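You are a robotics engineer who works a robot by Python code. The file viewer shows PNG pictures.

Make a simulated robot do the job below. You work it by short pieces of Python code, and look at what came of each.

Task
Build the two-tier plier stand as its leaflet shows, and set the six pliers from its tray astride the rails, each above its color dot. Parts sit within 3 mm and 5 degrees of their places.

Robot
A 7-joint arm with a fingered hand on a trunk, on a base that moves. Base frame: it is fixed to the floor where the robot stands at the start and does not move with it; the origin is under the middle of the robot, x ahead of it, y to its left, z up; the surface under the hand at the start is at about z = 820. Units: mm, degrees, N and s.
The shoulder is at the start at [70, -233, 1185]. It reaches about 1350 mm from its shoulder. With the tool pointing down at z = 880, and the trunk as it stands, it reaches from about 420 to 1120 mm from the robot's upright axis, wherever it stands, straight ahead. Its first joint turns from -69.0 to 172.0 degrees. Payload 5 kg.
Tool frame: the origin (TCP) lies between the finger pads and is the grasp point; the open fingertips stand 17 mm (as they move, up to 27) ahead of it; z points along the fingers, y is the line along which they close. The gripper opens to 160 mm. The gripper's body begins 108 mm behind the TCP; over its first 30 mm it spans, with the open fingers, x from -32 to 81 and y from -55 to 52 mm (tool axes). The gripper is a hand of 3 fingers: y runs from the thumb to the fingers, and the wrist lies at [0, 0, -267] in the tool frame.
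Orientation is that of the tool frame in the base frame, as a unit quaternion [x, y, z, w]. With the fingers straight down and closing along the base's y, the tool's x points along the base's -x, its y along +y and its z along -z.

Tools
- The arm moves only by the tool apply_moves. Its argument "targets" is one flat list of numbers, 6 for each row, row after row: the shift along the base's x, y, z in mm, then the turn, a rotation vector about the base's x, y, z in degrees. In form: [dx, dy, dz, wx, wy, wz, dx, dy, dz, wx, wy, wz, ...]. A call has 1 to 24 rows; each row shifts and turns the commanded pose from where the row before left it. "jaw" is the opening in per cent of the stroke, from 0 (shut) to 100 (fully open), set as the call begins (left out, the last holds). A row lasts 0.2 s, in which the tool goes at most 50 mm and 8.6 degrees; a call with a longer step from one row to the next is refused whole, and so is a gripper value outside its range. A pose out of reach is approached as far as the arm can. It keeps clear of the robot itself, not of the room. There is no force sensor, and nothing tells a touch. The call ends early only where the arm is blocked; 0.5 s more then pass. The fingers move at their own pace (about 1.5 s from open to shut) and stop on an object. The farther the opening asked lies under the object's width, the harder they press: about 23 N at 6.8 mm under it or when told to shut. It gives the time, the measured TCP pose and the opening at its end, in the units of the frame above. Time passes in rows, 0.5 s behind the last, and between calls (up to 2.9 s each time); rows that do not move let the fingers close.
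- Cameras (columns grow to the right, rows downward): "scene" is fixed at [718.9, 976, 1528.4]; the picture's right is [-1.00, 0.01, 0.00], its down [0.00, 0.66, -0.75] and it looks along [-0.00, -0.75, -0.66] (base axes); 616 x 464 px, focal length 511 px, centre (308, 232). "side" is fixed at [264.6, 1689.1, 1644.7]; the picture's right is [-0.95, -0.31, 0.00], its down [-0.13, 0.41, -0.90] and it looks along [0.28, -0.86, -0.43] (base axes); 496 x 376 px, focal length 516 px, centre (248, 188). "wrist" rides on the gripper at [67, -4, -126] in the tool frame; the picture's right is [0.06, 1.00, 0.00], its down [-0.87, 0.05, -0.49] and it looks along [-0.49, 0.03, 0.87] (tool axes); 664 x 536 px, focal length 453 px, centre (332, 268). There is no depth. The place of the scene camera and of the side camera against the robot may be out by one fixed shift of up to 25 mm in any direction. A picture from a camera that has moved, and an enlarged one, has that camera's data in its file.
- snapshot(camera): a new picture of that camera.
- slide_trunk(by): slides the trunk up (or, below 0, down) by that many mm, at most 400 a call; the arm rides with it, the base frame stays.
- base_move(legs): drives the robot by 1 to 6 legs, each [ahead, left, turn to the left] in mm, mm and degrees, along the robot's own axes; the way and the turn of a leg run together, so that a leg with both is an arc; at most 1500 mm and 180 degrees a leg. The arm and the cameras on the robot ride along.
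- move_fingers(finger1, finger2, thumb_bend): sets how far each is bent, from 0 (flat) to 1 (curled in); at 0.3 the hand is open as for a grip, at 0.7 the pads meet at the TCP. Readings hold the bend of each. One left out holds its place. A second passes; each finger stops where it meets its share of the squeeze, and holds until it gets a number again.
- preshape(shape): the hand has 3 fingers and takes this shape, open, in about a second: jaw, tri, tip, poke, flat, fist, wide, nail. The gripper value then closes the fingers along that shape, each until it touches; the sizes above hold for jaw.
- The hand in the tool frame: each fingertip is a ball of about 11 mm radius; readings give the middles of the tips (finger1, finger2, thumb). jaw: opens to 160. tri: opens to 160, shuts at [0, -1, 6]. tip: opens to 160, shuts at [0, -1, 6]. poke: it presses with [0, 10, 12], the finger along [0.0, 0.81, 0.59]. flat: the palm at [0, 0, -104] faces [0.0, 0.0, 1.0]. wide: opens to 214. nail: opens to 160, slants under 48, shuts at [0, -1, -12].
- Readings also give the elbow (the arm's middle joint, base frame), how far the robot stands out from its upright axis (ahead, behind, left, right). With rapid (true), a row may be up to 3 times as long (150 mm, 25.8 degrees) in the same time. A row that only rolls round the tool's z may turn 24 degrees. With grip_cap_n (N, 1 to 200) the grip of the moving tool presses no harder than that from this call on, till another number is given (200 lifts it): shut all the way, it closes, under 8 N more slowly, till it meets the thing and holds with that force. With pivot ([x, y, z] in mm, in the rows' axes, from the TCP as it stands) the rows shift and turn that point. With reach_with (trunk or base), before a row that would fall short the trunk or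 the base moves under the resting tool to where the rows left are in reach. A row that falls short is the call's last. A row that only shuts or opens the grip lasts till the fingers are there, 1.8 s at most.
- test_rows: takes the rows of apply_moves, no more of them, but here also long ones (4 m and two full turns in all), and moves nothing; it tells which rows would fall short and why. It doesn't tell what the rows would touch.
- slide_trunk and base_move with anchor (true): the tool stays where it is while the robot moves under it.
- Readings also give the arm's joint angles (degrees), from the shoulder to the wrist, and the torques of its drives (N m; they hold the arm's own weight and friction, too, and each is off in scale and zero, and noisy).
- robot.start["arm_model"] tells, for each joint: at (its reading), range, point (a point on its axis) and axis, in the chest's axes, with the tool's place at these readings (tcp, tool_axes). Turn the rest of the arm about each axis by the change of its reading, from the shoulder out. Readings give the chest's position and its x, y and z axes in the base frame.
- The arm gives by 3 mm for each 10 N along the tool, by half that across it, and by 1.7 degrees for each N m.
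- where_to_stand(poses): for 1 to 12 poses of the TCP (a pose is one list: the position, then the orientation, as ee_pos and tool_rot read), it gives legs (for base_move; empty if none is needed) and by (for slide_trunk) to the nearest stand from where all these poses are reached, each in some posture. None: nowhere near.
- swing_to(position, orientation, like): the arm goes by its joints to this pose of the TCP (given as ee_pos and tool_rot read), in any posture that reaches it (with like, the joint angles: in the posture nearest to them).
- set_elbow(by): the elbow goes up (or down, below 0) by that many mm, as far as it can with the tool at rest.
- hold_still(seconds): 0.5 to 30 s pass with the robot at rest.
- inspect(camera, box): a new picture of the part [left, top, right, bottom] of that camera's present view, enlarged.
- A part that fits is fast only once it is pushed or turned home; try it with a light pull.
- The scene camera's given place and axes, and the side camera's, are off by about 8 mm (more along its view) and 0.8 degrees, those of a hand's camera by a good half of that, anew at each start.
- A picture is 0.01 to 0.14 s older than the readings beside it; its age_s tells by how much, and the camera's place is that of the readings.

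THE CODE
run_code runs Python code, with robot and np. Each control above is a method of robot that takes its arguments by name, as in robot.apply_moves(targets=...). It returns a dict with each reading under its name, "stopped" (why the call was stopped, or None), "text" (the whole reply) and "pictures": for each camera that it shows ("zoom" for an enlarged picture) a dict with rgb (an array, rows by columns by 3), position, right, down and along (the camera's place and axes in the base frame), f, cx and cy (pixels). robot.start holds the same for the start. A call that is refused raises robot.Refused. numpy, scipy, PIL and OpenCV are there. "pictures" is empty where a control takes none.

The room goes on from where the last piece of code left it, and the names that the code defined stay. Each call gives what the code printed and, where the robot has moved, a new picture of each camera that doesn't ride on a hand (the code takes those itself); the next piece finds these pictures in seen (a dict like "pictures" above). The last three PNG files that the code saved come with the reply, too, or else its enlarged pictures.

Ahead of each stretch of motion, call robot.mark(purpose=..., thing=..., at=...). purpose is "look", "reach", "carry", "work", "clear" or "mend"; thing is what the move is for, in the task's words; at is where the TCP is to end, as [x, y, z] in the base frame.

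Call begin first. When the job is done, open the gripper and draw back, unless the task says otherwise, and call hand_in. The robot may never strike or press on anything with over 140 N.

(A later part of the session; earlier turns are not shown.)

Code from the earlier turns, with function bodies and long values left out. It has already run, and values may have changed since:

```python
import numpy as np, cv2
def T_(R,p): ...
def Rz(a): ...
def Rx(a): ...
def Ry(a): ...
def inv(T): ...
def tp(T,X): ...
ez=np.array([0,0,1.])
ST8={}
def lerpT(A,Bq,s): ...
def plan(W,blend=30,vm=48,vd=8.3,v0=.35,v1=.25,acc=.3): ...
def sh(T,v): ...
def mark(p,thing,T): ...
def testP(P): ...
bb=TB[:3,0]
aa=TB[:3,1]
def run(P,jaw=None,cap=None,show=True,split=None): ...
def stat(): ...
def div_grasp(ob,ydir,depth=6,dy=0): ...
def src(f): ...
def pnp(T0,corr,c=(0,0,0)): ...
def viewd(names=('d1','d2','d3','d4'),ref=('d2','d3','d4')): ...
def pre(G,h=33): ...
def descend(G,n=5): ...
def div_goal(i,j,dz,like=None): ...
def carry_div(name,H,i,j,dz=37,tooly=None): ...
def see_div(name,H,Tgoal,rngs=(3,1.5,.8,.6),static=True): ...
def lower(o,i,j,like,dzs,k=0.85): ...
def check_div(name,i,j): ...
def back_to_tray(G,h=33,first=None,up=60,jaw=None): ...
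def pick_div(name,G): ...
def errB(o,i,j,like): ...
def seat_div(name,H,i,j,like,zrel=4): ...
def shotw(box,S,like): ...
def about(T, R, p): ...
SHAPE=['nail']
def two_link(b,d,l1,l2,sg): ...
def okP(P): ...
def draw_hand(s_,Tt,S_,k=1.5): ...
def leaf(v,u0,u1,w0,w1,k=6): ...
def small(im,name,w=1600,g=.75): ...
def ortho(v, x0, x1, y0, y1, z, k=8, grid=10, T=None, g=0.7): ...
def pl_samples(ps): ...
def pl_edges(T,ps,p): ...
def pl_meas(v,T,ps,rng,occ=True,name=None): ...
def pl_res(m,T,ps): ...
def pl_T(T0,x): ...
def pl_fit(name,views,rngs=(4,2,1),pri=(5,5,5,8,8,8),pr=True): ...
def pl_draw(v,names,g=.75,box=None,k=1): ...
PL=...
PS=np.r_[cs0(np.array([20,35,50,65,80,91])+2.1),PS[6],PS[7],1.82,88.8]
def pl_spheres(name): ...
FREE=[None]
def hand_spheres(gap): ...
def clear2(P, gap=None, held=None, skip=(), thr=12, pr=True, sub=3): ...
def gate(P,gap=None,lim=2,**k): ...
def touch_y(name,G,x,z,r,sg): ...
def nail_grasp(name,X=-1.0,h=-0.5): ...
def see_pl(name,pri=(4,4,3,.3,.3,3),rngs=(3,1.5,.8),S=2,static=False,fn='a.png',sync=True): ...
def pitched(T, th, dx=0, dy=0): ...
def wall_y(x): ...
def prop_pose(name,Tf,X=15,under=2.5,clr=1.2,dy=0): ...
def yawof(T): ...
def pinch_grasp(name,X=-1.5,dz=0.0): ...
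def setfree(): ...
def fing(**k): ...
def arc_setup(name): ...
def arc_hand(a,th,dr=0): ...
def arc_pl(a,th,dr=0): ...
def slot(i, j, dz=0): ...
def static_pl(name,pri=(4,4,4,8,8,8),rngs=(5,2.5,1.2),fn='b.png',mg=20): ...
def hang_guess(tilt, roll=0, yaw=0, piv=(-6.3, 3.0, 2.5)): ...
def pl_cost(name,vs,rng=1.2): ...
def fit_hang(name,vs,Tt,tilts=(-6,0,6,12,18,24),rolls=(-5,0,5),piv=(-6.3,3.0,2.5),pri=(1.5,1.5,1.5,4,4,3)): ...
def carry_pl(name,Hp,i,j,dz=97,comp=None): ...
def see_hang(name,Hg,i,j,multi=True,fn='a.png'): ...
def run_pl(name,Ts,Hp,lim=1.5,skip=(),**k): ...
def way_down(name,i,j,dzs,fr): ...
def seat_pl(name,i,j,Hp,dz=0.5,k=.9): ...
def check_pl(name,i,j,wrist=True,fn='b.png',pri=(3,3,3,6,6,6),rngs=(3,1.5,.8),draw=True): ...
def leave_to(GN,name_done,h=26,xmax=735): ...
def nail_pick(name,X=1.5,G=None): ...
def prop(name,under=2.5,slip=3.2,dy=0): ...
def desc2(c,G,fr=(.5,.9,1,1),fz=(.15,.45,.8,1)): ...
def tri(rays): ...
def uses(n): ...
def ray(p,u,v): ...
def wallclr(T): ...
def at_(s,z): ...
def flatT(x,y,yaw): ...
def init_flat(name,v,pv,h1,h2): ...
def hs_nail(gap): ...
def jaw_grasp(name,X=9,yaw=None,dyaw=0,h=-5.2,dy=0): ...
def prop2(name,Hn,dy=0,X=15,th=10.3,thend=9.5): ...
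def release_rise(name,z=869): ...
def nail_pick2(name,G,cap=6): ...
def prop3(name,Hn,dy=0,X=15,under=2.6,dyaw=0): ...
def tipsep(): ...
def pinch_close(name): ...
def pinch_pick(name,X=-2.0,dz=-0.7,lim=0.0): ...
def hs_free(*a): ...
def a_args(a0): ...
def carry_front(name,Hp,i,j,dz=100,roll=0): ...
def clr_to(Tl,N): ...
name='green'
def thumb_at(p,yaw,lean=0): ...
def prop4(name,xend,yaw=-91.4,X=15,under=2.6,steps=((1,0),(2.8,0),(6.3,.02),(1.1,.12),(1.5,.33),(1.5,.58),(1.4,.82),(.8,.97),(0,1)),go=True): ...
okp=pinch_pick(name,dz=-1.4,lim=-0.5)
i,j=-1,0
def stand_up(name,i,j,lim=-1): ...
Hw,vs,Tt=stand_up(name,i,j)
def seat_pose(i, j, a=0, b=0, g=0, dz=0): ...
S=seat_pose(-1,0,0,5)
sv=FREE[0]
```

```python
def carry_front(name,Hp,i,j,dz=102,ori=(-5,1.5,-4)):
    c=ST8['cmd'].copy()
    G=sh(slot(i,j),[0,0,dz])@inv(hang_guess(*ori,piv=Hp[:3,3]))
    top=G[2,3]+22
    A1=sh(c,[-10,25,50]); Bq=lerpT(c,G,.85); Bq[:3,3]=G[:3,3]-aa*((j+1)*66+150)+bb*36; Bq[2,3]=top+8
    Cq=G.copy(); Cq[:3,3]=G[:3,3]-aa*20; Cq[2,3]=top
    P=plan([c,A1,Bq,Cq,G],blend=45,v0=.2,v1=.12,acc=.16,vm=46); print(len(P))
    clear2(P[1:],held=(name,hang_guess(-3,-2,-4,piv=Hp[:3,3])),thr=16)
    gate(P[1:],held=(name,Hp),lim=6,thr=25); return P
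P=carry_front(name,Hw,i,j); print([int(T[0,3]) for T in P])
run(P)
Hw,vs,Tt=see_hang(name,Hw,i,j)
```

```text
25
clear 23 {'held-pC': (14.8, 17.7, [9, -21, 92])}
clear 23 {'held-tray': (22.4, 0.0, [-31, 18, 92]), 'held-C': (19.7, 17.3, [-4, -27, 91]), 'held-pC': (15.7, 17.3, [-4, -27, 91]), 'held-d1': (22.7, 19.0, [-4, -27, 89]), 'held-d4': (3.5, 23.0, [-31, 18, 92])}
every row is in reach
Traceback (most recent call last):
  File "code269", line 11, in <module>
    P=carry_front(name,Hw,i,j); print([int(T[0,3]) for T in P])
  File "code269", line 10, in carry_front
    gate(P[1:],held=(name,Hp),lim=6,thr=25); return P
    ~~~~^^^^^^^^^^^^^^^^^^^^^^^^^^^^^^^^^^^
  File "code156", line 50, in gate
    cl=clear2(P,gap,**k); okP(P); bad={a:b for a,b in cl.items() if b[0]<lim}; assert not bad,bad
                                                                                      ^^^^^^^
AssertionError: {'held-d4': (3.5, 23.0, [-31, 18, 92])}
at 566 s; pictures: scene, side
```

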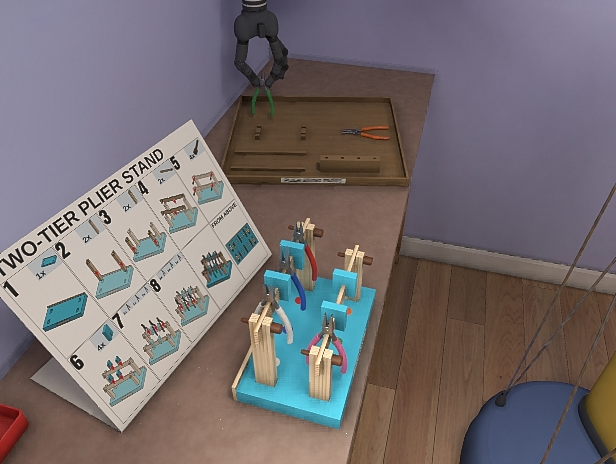

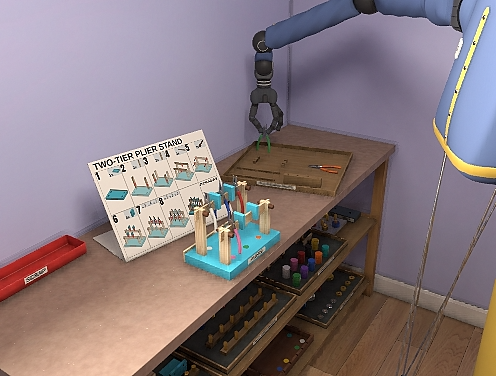

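```python
P=carry_front(name,Hw,i,j,dz=110); print([int(T[0,3]) for T in P])
run(P)
Hw,vs,Tt=see_hang(name,Hw,i,j)
```

```text
25
clear 23 {}
clear 23 {'held-tray': (22.4, 0.0, [-31, 18, 92]), 'held-pC': (23.4, 17.3, [-4, -27, 91]), 'held-d1': (22.9, 19.0, [-4, -27, 91]), 'held-d4': (11.3, 23.0, [-31, 18, 92])}
every row is in reach
[855, 854, 851, 846, 836, 824, 809, 794, 779, 764, 749, 734, 719, 704, 689, 674, 662, 660, 665, 670, 673, 677, 680, 682, 683]
t 570.9 ee [683.6, 478.7, 1080.7] gap 61.8 q [98, 26, -107, 114, -71, -2, 2] elbow [672, 44, 1555] stop None
  rows 24 off [-0.3   0.66  1.29] [-0.06  0.43  0.37] tq [49.84, -2.3, 17.84, 0.03, 0.5, 0.32, -0.39]
true-cmd [ 1.3 -1.9  1. ]
green fit [ 0.   -0.03 -0.01  0.09  0.02  0.02] [(93, 0.09), (104, 0.1), (108, 0.1)]
  inliers 298 (0, -5) pivot in tool [-7.6  3.3  5.4] turn from ideal hang (own axes: about length, width, face) [-5.2  1.  -2.7]
from its place (back,left,up): [  2.91   1.38 109.94] turn [ 5.82 -3.65 -8.98]
at 571 s; pictures: scene, side, b.png, a.png
```

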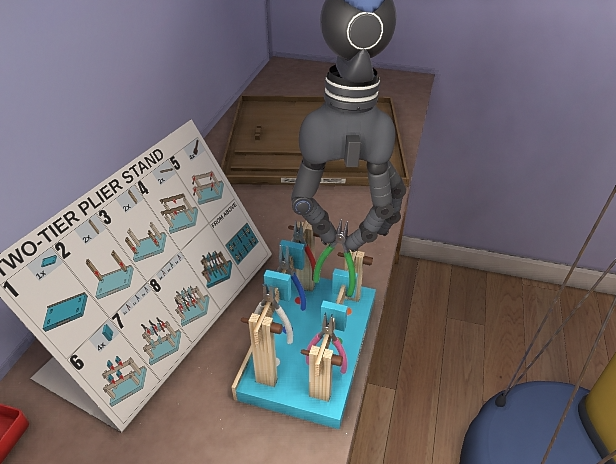

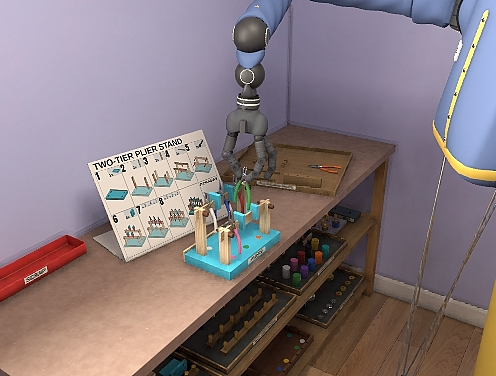

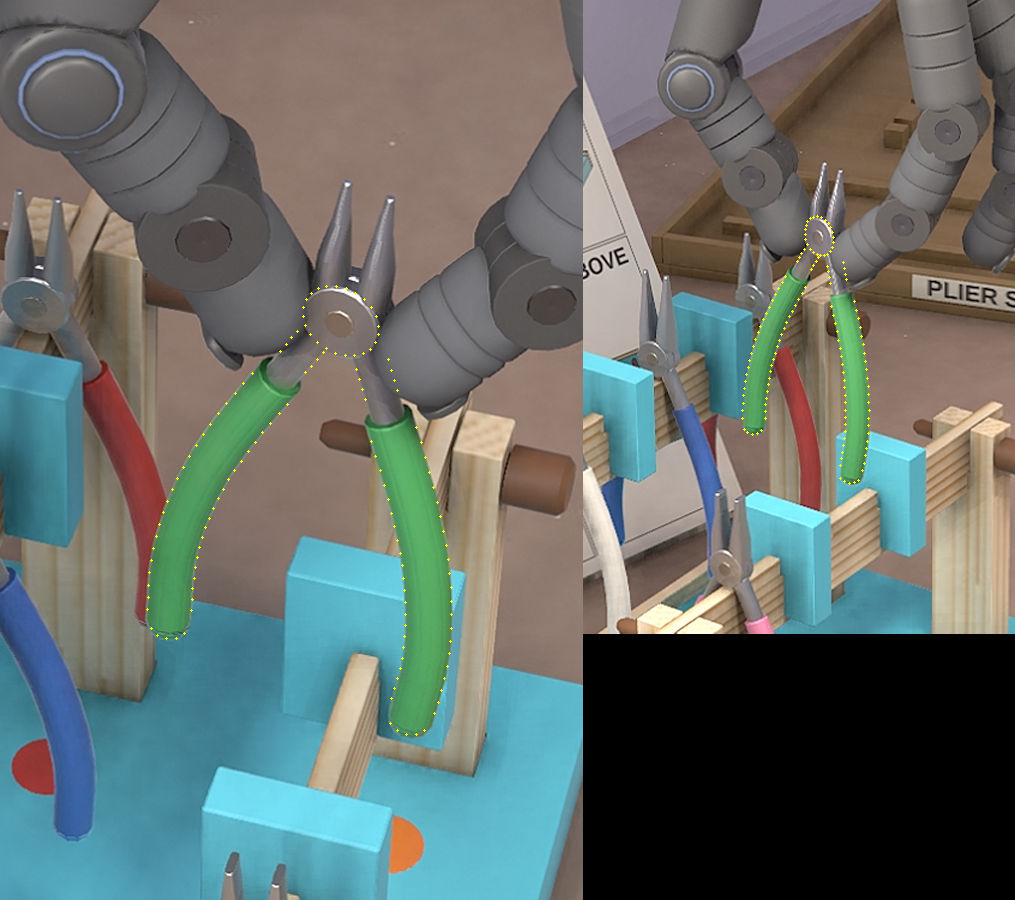

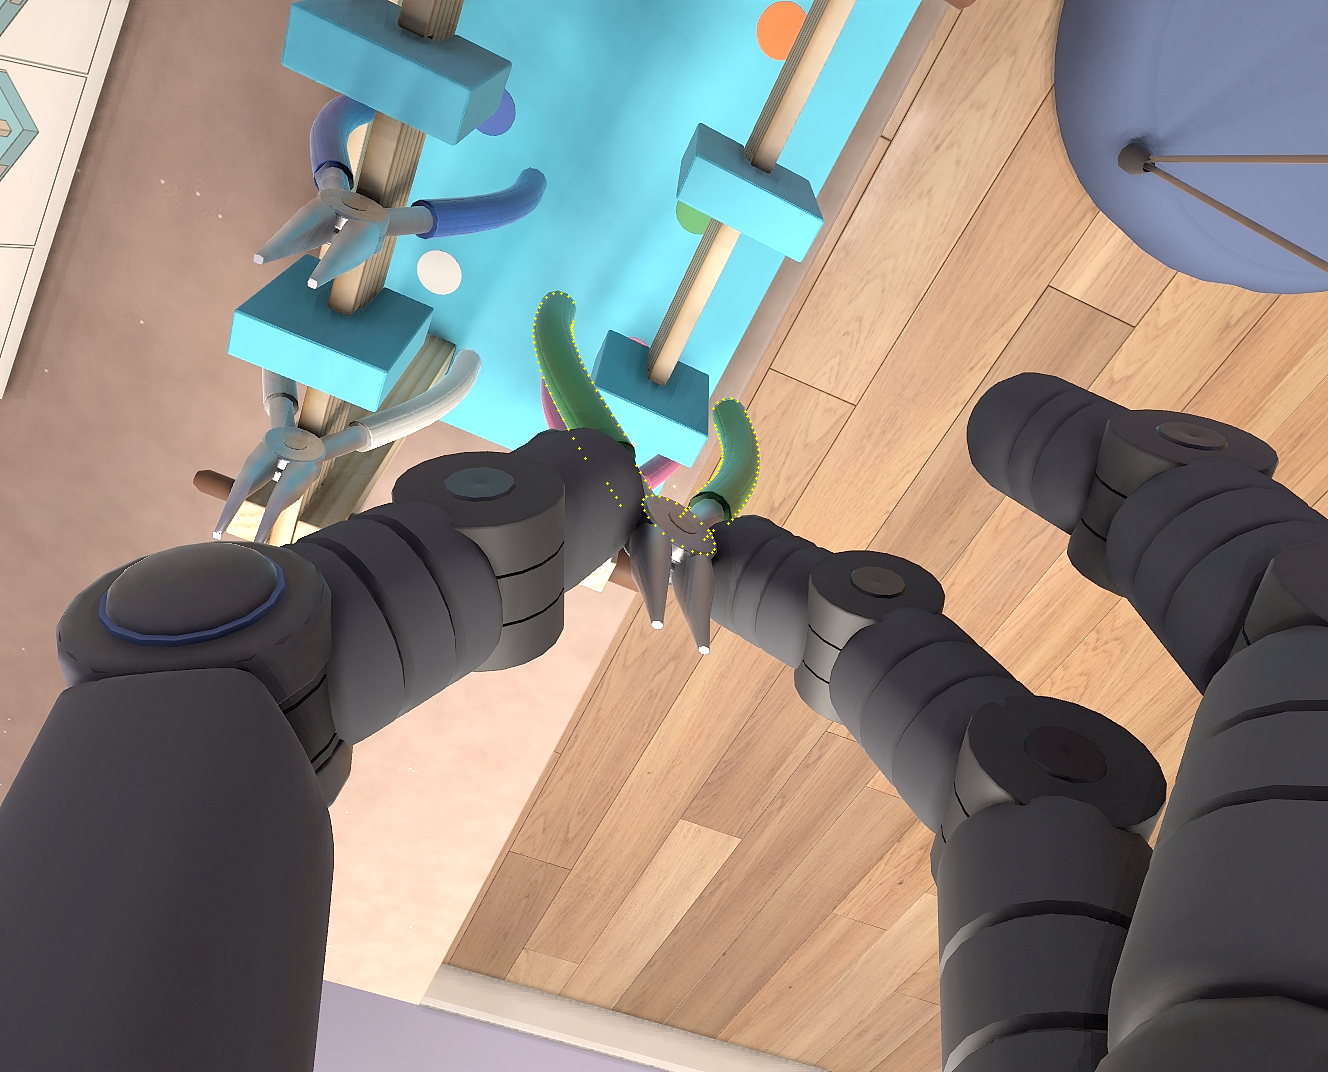

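```python
import inspect as _i
F0=FREE[0]
for a,b,g in [(0,0,0),(2,2.5,0),(3,3,0),(5,3,0),(3,4,0),(2,2.5,-3),(3,3,-4),(4,4,-3)]:
    Ts=[seat_pose(i,j,a,b,g,dz) for dz in (104,90,70,48,28,13,6,0)]
    P=[T@inv(Hw) for T in Ts]
    print(a,b,g,'hand z',P[-1][:3,2].round(3))
    FREE[0]=F0; clear2(P,held=(name,Hw),thr=10)
    FREE[0]=(63,23,18.5); clear2([P[-1]]+[sh(P[-1],[0,0,z]) for z in (4,13,28,48,68)],thr=10,skip=('green',))
    FREE[0]=F0
```

```text
0 0 0 hand z [-0.05 -0.01 -1.  ]
clear 7 {'held-R2': (0.1, 7.0, [-5, -2, 13]), 'd3': (2.3, 7.0, [0, -50, -50]), 'R2': (5.2, 7.0, [-15, 18, 7])}
clear 5 {'d3': (0.2, 0.0, [0, -53, -51]), 'R2': (9.2, 0.0, [-15, 23, 7])}
2 2.5 0 hand z [ 0.    0.02 -1.  ]
clear 7 {'held-R2': (0.1, 7.0, [-10, 8, 14]), 'R2': (5.1, 7.0, [-15, 18, 7]), 'd3': (6.8, 7.0, [0, -50, -50])}
clear 5 {'d3': (4.9, 0.0, [0, -53, -51]), 'R2': (9.1, 0.0, [-15, 23, 7])}
3 3 0 hand z [ 0.01  0.03 -1.  ]
clear 7 {'held-R2': (0.1, 7.0, [-10, 8, 14]), 'R2': (5.1, 7.0, [-15, 18, 7]), 'd3': (8.1, 7.0, [0, -50, -50])}
clear 5 {'d3': (6.3, 0.0, [0, -53, -51]), 'R2': (9.1, 0.0, [-15, 23, 7])}
5 3 0 hand z [ 0.03  0.06 -1.  ]
clear 7 {'held-R2': (0.1, 7.0, [-10, 8, 14]), 'R2': (5.0, 7.0, [-15, 18, 7]), 'd3': (9.5, 7.0, [0, -50, -50])}
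clear 5 {'d3': (7.7, 0.0, [0, -53, -51]), 'R2': (9.0, 0.0, [-15, 23, 7])}
3 4 0 hand z [ 0.03  0.03 -1.  ]
clear 7 {'held-R2': (0.1, 7.0, [-10, 8, 14]), 'R2': (5.1, 7.0, [-15, 18, 7]), 'd3': (9.4, 7.0, [0, -50, -50])}
clear 5 {'d3': (7.7, 0.0, [0, -53, -51]), 'R2': (9.1, 0.0, [-15, 23, 7])}
2 2.5 -3 hand z [ 0.    0.02 -1.  ]
clear 7 {'held-R2': (0.1, 7.0, [-10, 8, 14]), 'R2': (5.1, 7.0, [-15, 18, 7]), 'd3': (7.3, 7.0, [0, -50, -50])}
clear 5 {'d3': (5.4, 0.0, [0, -53, -51]), 'R2': (9.3, 0.0, [-15, 23, 7])}
3 3 -4 hand z [ 0.01  0.03 -1.  ]
clear 7 {'held-R2': (0.1, 7.0, [-10, 8, 14]), 'R2': (5.1, 7.0, [-15, 18, 7]), 'd3': (8.9, 7.0, [0, -50, -50])}
clear 5 {'d3': (7.1, 0.0, [0, -53, -51]), 'R2': (9.3, 0.0, [-15, 23, 7])}
4 4 -3 hand z [ 0.04  0.04 -1.  ]
clear 7 {'held-R2': (0.1, 7.0, [-10, 8, 14]), 'R2': (5.1, 7.0, [-15, 18, 7])}
clear 5 {'d3': (8.9, 0.0, [0, -53, -51]), 'R2': (9.2, 0.0, [-15, 23, 7])}
at 571 s; pictures: none, as the robot has not moved
```

```python
a_,b_=2.5,2.5
T0=PL[name]['T']; h0=T0[2,3]-slot(i,j)[2,3]
Ts=[sh(lerpT(T0,seat_pose(i,j,a_,b_,0,h0),f),[0,0,z-h0]) for z,f in zip((104,90,70,48,28,13,6),(.45,.9,1,1,1,1,1))]
clear2([T@inv(Hw) for T in [T0]+Ts],held=(name,Hw),thr=12)
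mark('carry','green pliers',(Ts[-1]@inv(Hw))[:3,3]) if False else None
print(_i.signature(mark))
```

```text
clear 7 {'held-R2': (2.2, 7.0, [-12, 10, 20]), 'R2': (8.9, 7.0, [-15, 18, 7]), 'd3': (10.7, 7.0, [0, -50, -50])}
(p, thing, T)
at 571 s; pictures: none, as the robot has not moved
```

```python
mark('carry','green pliers',seat_pose(i,j,a_,b_)@inv(Hw))
run_pl(name,Ts,Hw)
Hw2,vs,Tt=see_hang(name,Hw,i,j,multi=False)
```

```text
clear 7 {'held-R2': (2.2, 7.0, [-12, 10, 20]), 'R2': (8.9, 7.0, [-15, 18, 7]), 'd3': (10.7, 7.0, [0, -50, -50])}
every row is in reach
every row is in reach
t 572.7 ee [682.1, 479.6, 976.4] gap 61.8 q [91, 22, -112, 107, -67, -6, -10] elbow [683, 77, 1497] stop None
  rows 7 off [0.05 0.99 0.68] [0.13 0.35 0.12] tq [50.94, -1.53, 17.4, -0.38, 0.23, 0.44, -0.22]
true-cmd [ 1.9 -0.9  0.6]
green fit [-0.13  0.12  0.45 -0.02  0.11  0.02] [(83, 0.1), (72, 0.11), (65, 0.1)]
  pivot in tool [-7.8  3.4  4.9] [-5.2  0.9 -2.6]
from its place (back,left,up): [-0.12  0.85  6.08] turn [ 2.6  -2.41 -0.26]
at 573 s; pictures: scene, side, b.png, a.png
```

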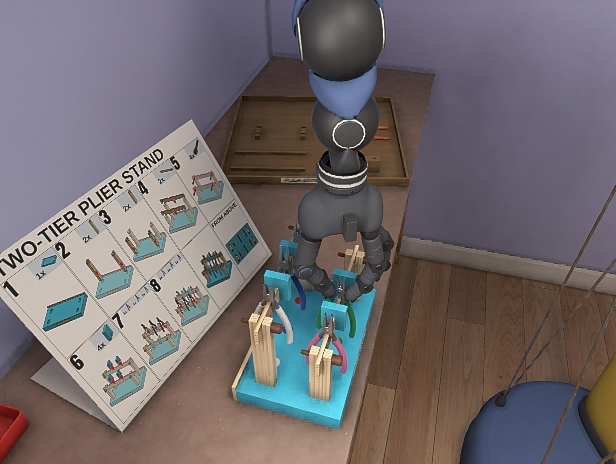

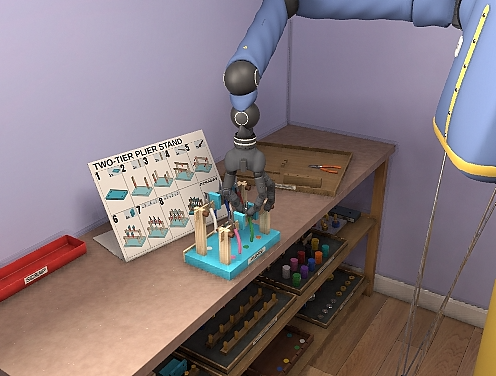

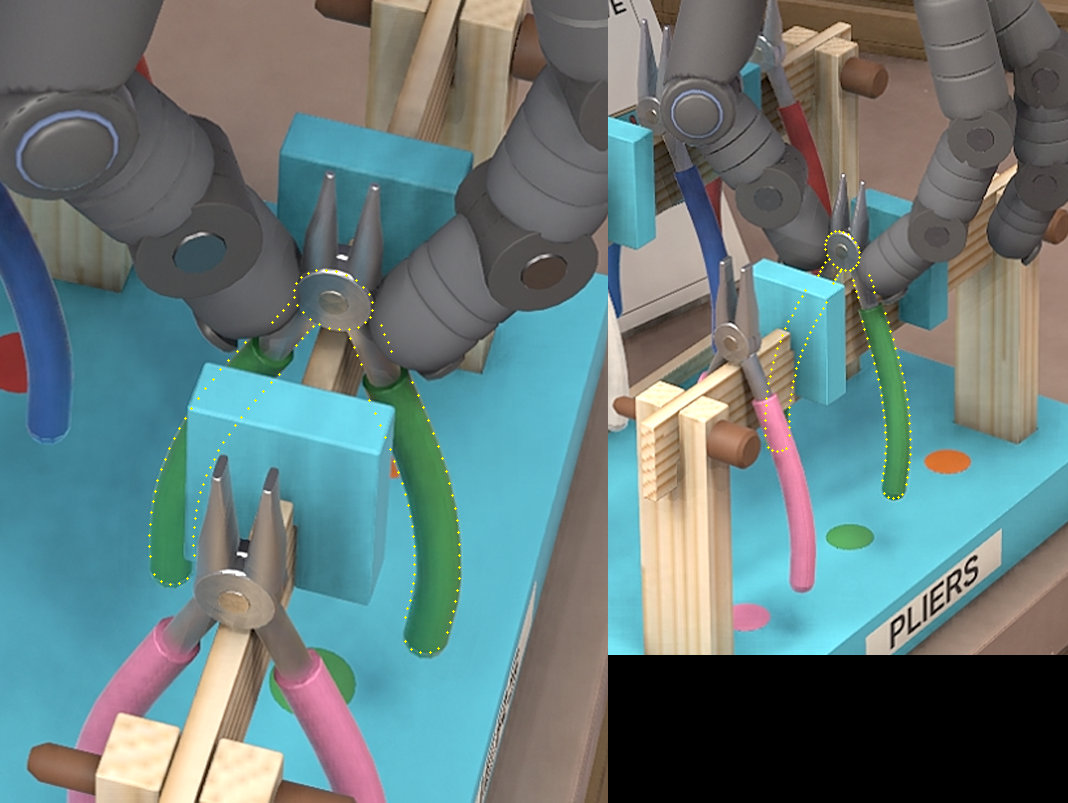

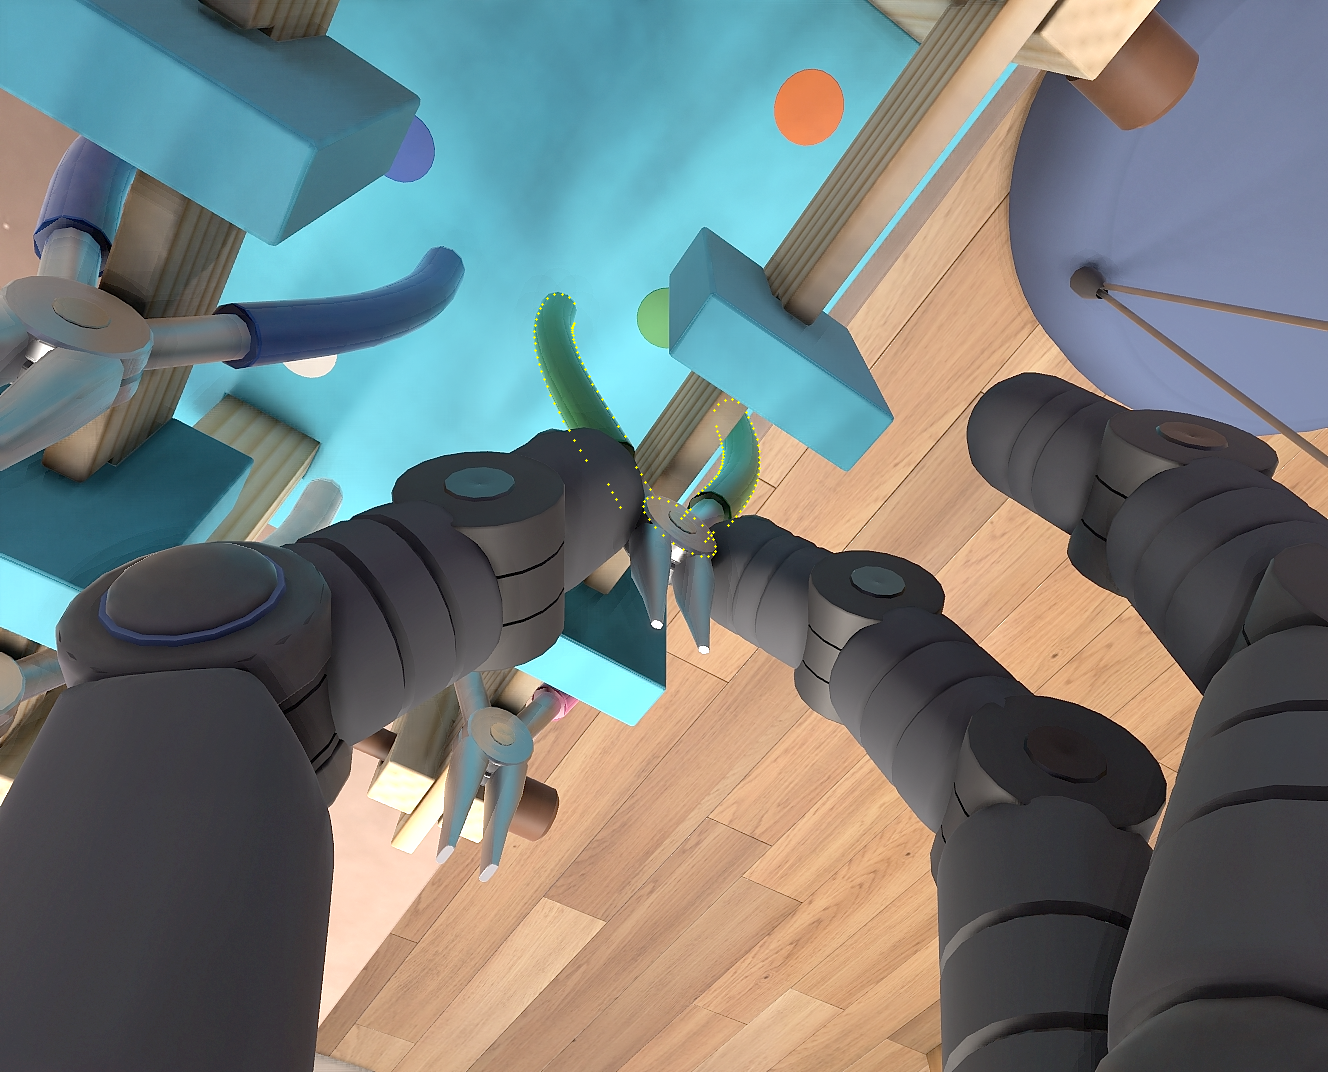

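```python
Hw=Hw2
seat_pl(name,i,j,Hw,dz=0.0)
Hw2,vs,Tt=see_hang(name,Hw,i,j,multi=False)
```

```text
clear 3 {'d3': (6.9, 3.0, [0, -50, -50]), 'd4': (11.1, 3.0, [-10, -26, -6]), 'R2': (4.7, 3.0, [-15, 18, 7]), 'held-R2': (0.1, 3.0, [-10, 8, 13]), 'd2': (10.8, 3.0, [-6, 33, -4])}
every row is in reach
every row is in reach
t 574.2 ee [682.8, 478.8, 971.5] gap 61.8 q [90, 22, -112, 107, -67, -6, -10] elbow [682, 76, 1495] stop None
  rows 3 off [0.87 0.96 1.86] [0.13 0.35 0.12] tq [50.81, -2.85, 17.27, 1.15, 0.17, 0.94, -0.31]
true-cmd [ 2.  -0.9  1. ]
green fit [-0.13  0.19 -0.14 -0.29 -0.2   0.2 ] [(67, 0.09), (71, 0.11), (68, 0.12)]
  pivot in tool [-8.   3.5  5.1] [-5.   0.7 -2.8]
from its place (back,left,up): [-0.03  0.27  0.19] turn [ 2.46 -2.7  -0.04]
at 574 s; pictures: scene, side, b.png, a.png
```

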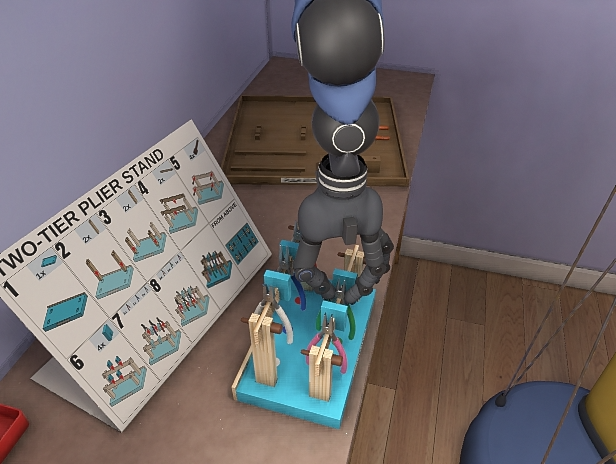

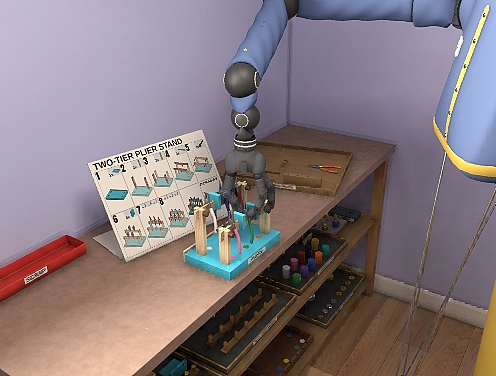

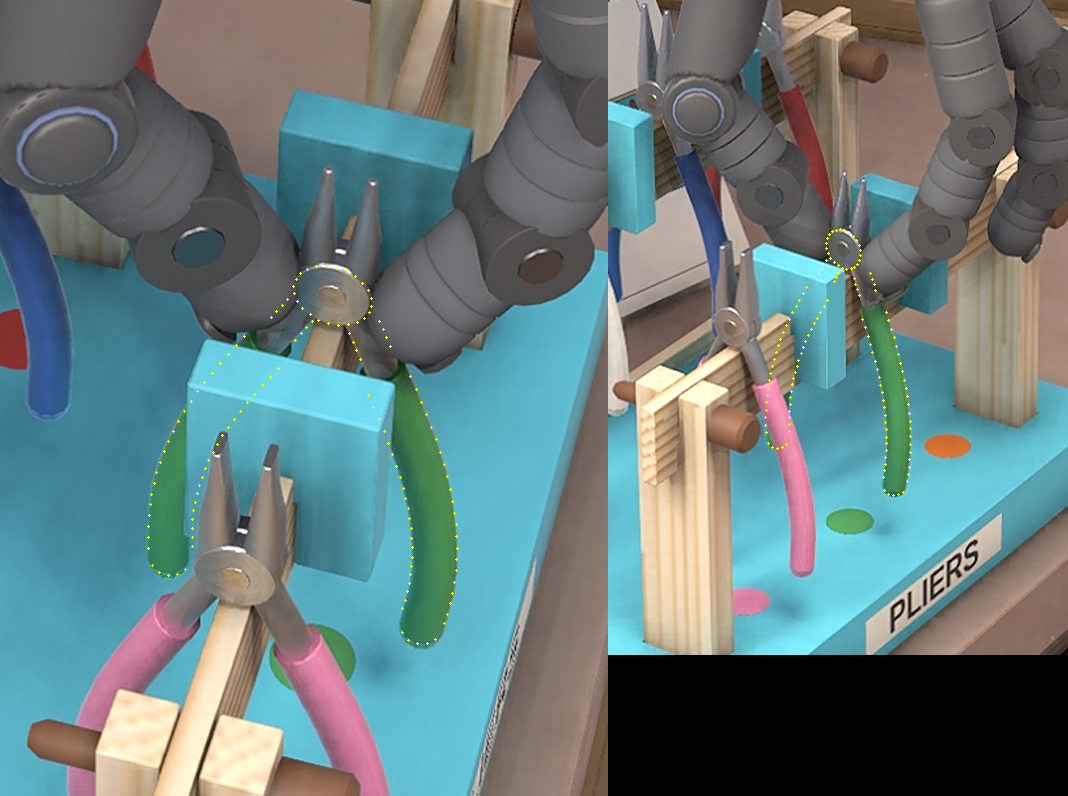

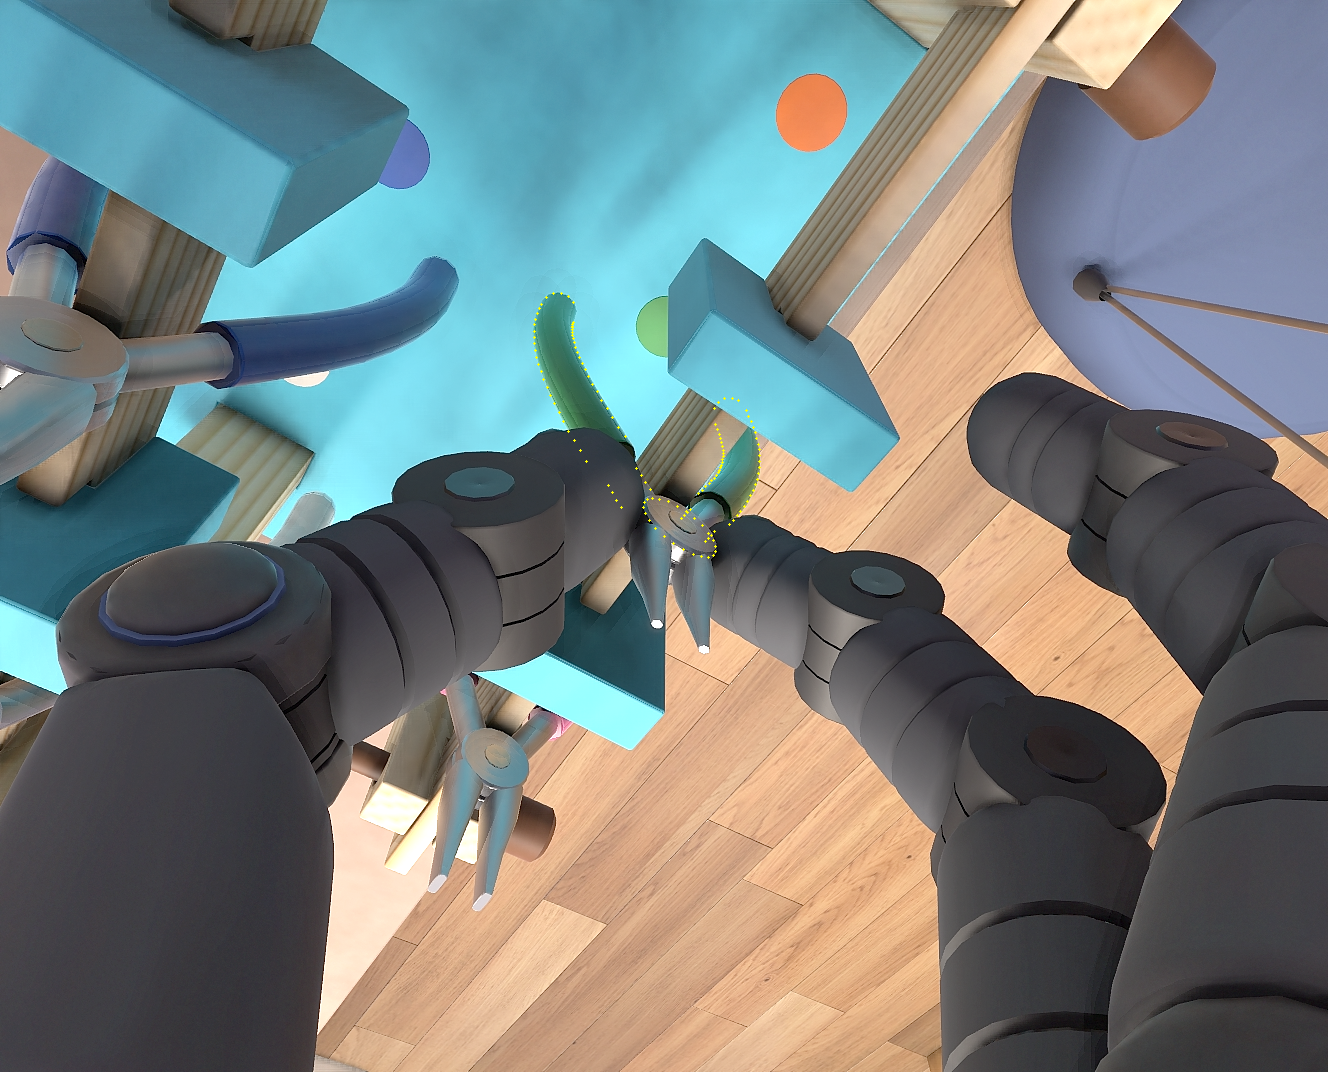

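```python
TRUEOFF=Tt[:3,3]-ST8['cmd'][:3,3]
mark('clear','green pliers',sh(ST8['cmd'],[0,0,68]))
fing(finger2=0.635,thumb_bend=0.665); setfree()
vs=check_pl(name,i,j)
```

```text
tips [[15.0, 63.2, 5.6], [-15.1, 23.6, 8.3], [0.3, -19.2, 5.6]] [0.44, 0.63, 0.67] None t 575.5
green fit [ 0.59  0.29 -1.2  -2.03  2.85  0.99] [(74, 0.1), (68, 0.12), (81, 0.07)]
from its place (back,left,up): [ 0.06  0.24 -1.03] turn [-0.28 -0.53  0.97]
at 575 s; pictures: scene, side, b.png, a.png
```

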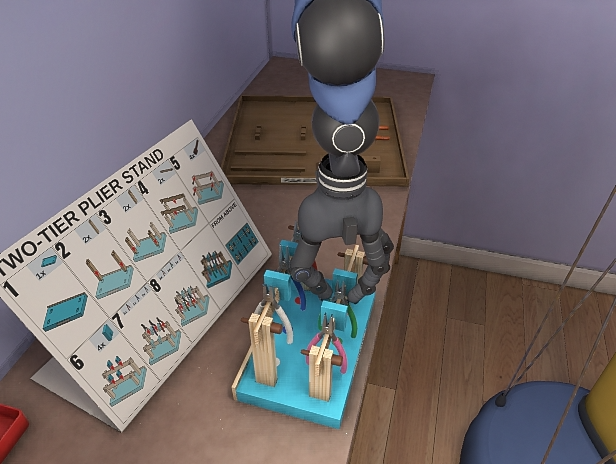

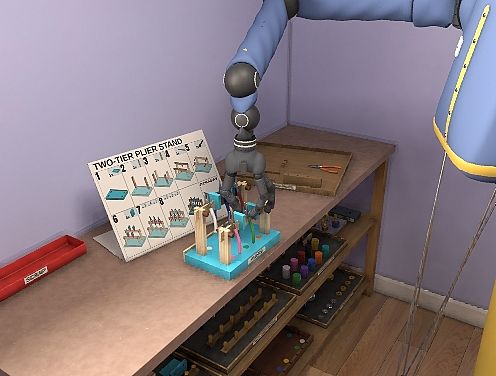

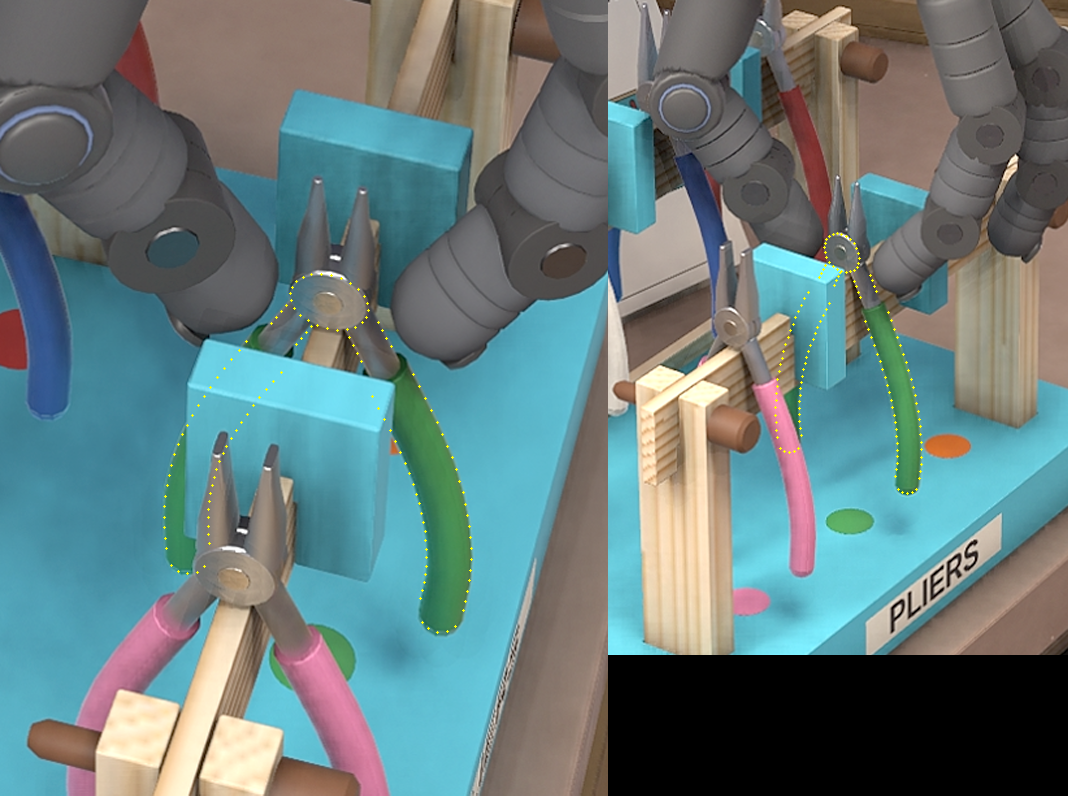

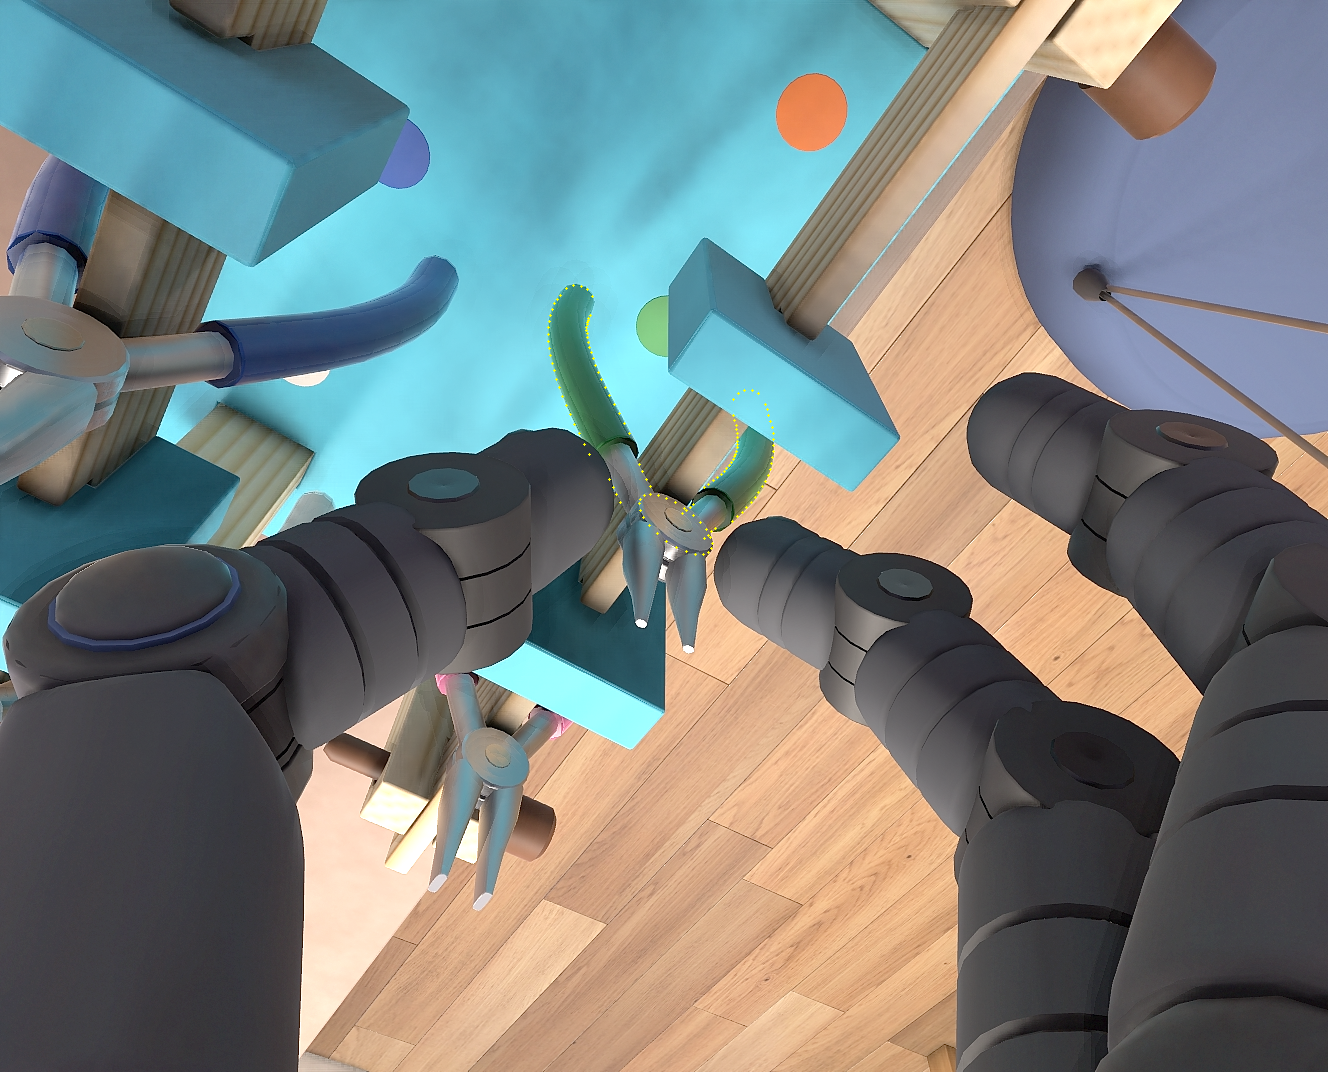

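```python
prev='green'; name='orange'; i,j=-1,-1
GN=jaw_grasp(name,9,dyaw=4.5,h=-2.2); print(GN.round(2))
P0,P=leave_to(GN,prev,h=42)
c=ST8['cmd']; 
for s in (0,1,1.5):
    Q=[c]+[sh(c,-bb*s*f+ez*z) for f,z in((.6,4),(1,13),(1,28),(1,48),(1,68))]
    clear2([sh(p,TRUEOFF) for p in Q],thr=8)
print(len(P),[p[:3,3].round().tolist() for p in P])
SHAPE[0]='nail'; clear2([pre(GN,42),GN],22); SHAPE[0]='free'
def arc_steps(name,xend=None,yaw=-91.4,X=15,under=2.7,n=14):
    T0=PL[name]['T']; y0=yawof(T0); Tf=flatT(T0[0,3],T0[1,3],y0); L=PS[9]
    E0=tp(Tf,[-L,0,0])[:2]; te=8.4+(under-2.6)*.57
    u=lambda d:np.array([np.cos(np.radians(d)),np.sin(np.radians(d))]); nr=lambda d:np.array([np.sin(np.radians(d)),-np.cos(np.radians(d))])
    from scipy.optimize import brentq
    endp=lambda R:E0+R*(nr(y0)-nr(yaw))+L*u(yaw)
    R=brentq(lambda R:endp(R)[1]-(wall_y(endp(R)[0])+X-1.0),10,200)
    w=np.array([0,0,.25,.55,.85]+[1]*(n-8)+[.9,.7,.45,.2,0.]); fr=np.cumsum(w)/w.sum()
    pit=[1,2.8,6.3,te+1.1]+[te+1.6]*(len(w)-7)+[te+1.4,te+.8,te]
    TT=[]
    for a,f in zip(pit,fr):
        d=y0+(yaw-y0)*f; p=E0+R*(nr(y0)-nr(d))+L*u(d); TT.append(pitched(flatT(p[0],p[1],d),a,0,0))
    return Tf,TT,R
Tf,TT,R=arc_steps(name,n=15); print(R,PS[9],len(TT)); 
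for T in TT: print(T[:3,3].round(1),round(yawof(T),1))
Hp=inv(GN)@Tf
PP=[GN]+[T@inv(Hp) for T in TT]
SHAPE[0]='nail'; clear2(PP,9,held=(name,Hp),skip=(name,),sub=4); SHAPE[0]='free'
print(testP([ST8['cmd'],pre(GN,200),GN]+PP[1:])['text'][:600])
```

```text
[[   1.      0.      0.    616.39]
 [   0.     -1.      0.   -210.92]
 [   0.      0.     -1.    828.7 ]
 [   0.      0.      0.      1.  ]]
clear 5 {'green': (3.1, 0.7, [-15, 24, 7]), 'd2': (11.2, 0.0, [-15, 31, -1]), 'd3': (5.0, 0.0, [0, -53, -51]), 'd4': (10.8, 0.0, [0, -24, -3]), 'R2': (9.2, 0.0, [-15, 24, 7])}
every row is in reach
clear 21 {'blue': (19.5, 1.0, [10, -69, -11])}
every row is in reach
clear 5 {'green': (3.1, 0.7, [-15, 24, 7]), 'd3': (5.0, 0.0, [0, -53, -51])}
clear 5 {'green': (3.1, 0.0, [-15, 24, 7]), 'd3': (5.0, 0.0, [0, -53, -51])}
clear 5 {'green': (3.1, 0.0, [-15, 24, 7]), 'd3': (5.0, 0.0, [0, -53, -51])}
22 [[682.0, 478.0, 1038.0], [682.0, 460.0, 1045.0], [682.0, 434.0, 1055.0], [682.0, 399.0, 1069.0], [682.0, 356.0, 1086.0], [681.0, 311.0, 1100.0], [676.0, 264.0, 1102.0], [670.0, 218.0, 1100.0], [664.0, 172.0, 1097.0], [658.0, 125.0, 1094.0], [652.0, 79.0, 1090.0], [646.0, 34.0, 1078.0], [641.0, -9.0, 1059.0], [636.0, -51.0, 1039.0], [631.0, -93.0, 1020.0], [625.0, -136.0, 1000.0], [620.0, -178.0, 980.0], [617.0, -206.0, 949.0], [616.0, -211.0, 916.0], [616.0, -211.0, 891.0], [616.0, -211.0, 876.0], [616.0, -211.0, 871.0]]
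clear 1 {'orange': (5.7, 1.0, [18, 15, -1]), 'table': (6.7, 1.0, [-18, 15, -1]), 'tray': (2.6, 1.0, [-18, 15, -1])}
79.75885915389013 88.8 17
[ 607.4 -210.2  832.4] -4.5
[ 607.3 -210.2  835.2] -4.5
[ 609.4 -213.5  840.6] -6.5
[ 613.7 -221.   845.6] -10.9
[ 620.1 -233.3  846.4] -17.6
[ 626.  -248.7  846.4] -25.6
[ 629.6 -264.7  846.4] -33.6
[ 631.  -281.1  846.4] -41.6
[ 630.1 -297.5  846.4] -49.5
[ 626.9 -313.7  846.4] -57.5
[ 621.5 -329.2  846.4] -65.5
[ 614.  -343.9  846.4] -73.5
[ 605.6 -356.1  846.4] -80.6
[ 598.  -364.8  846.4] -86.2
[ 592.7 -370.   846.1] -89.8
[ 590.2 -372.3  845.2] -91.4
[ 590.2 -372.5  844. ] -91.4
clear 17 {'table': (6.7, 0.0, [-18, 8, -1]), 'tray': (2.6, 0.0, [-18, 8, -1]), 'held-table': (4.1, 17.0, [-95, -34, -2]), 'held-tray': (-0.0, 17.0, [-95, -34, -2]), 'held-fwall': (1.8, 17.0, [5, -4, -2]), 'fwall': (3.5, 17.0, [12, 8, -1])}
every row is in reach
every row is in reach
fingertips at the last pose, as now bent (base frame): [[528.0, -400.0, 841.0], [566.0, -369.0, 834.0], [609.0, -381.0, 838.0]]
at 575 s; pictures: scene, side
```

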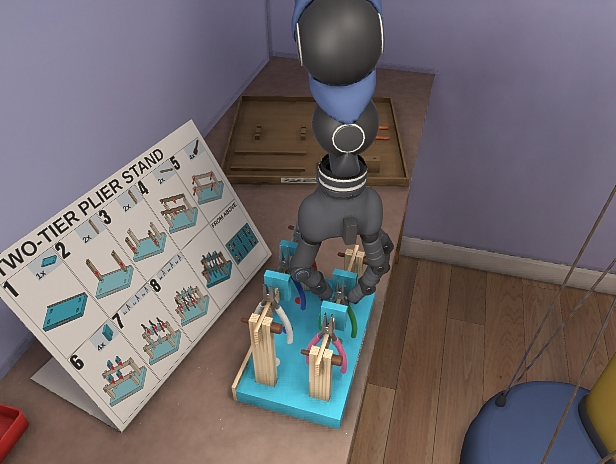

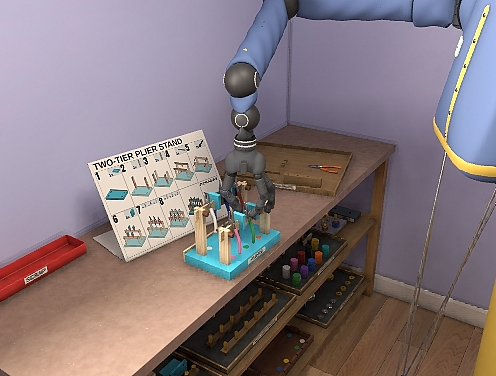

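```python
c=ST8['cmd']; P0=[c]+[sh(c,-bb*1.0*f+ez*z) for f,z in((.6,4),(1,13),(1,28),(1,48),(1,68))]
P[0]=P0[-1]; okP(P0+P[1:])
run(P0,cap=20)
mark('reach','orange pliers',GN)
run(P,jaw=14); SHAPE[0]='nail'
check_pl(prev,-1,0,wrist=False)
_=see_pl(name)
GN=jaw_grasp(name,9,dyaw=4.5,h=-2.2); print(GN.round(2),yawof(PL[name]['T'])); clear2([ST8['cmd'],GN],22)
```

```text
every row is in reach
t 577.0 ee [680.7, 477.9, 1038.4] gap 68.4 q [96, 24, -110, 110, -70, -2, -8] elbow [677, 68, 1536] stop None
  rows 5 off [-0.28 -0.23  0.76] [-0.01  0.17  0.02] tq [50.34, -3.67, 18.18, 0.28, 0.13, 0.61, -0.22]
t 581.7 ee [616.2, -210.3, 870.4] gap 21.9 q [90, 85, -126, 104, -56, -8, -153] elbow [305, -368, 1479] stop None
  rows 21 off [-0.19  0.62 -0.3 ] [-0.23  0.34 -0.24] tq [17.96, -2.34, 15.78, 0.72, 0.08, 0.33, -0.23]
green fit [0.28 0.22 0.61 0.46 0.19 0.79] [(80, 0.1), (70, 0.12)]
from its place (back,left,up): [ 0.21  0.6  -0.42] turn [ 0.11 -0.22  1.76]
orange fit [-0.79 -1.58 -1.85  0.13  0.39  0.06] [(94, 0.09)]
  pivot in tool [-9.9  0.9 41.7] axes x [1.   0.08 0.01] z [ 0.01  0.   -1.  ] world [ 606.6 -211.8  829. ]
[[   1.      0.      0.    615.6 ]
 [   0.     -1.      0.   -212.49]
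 [   0.      0.     -1.    826.85]
 [   0.      0.      0.      1.  ]] -4.4319353359563385
clear 1 {'orange': (5.7, 1.0, [18, 15, -1]), 'table': (4.8, 1.0, [-18, 15, -1]), 'tray': (0.7, 1.0, [-18, 15, -1])}
at 582 s; pictures: scene, side, b.png, a.png
```

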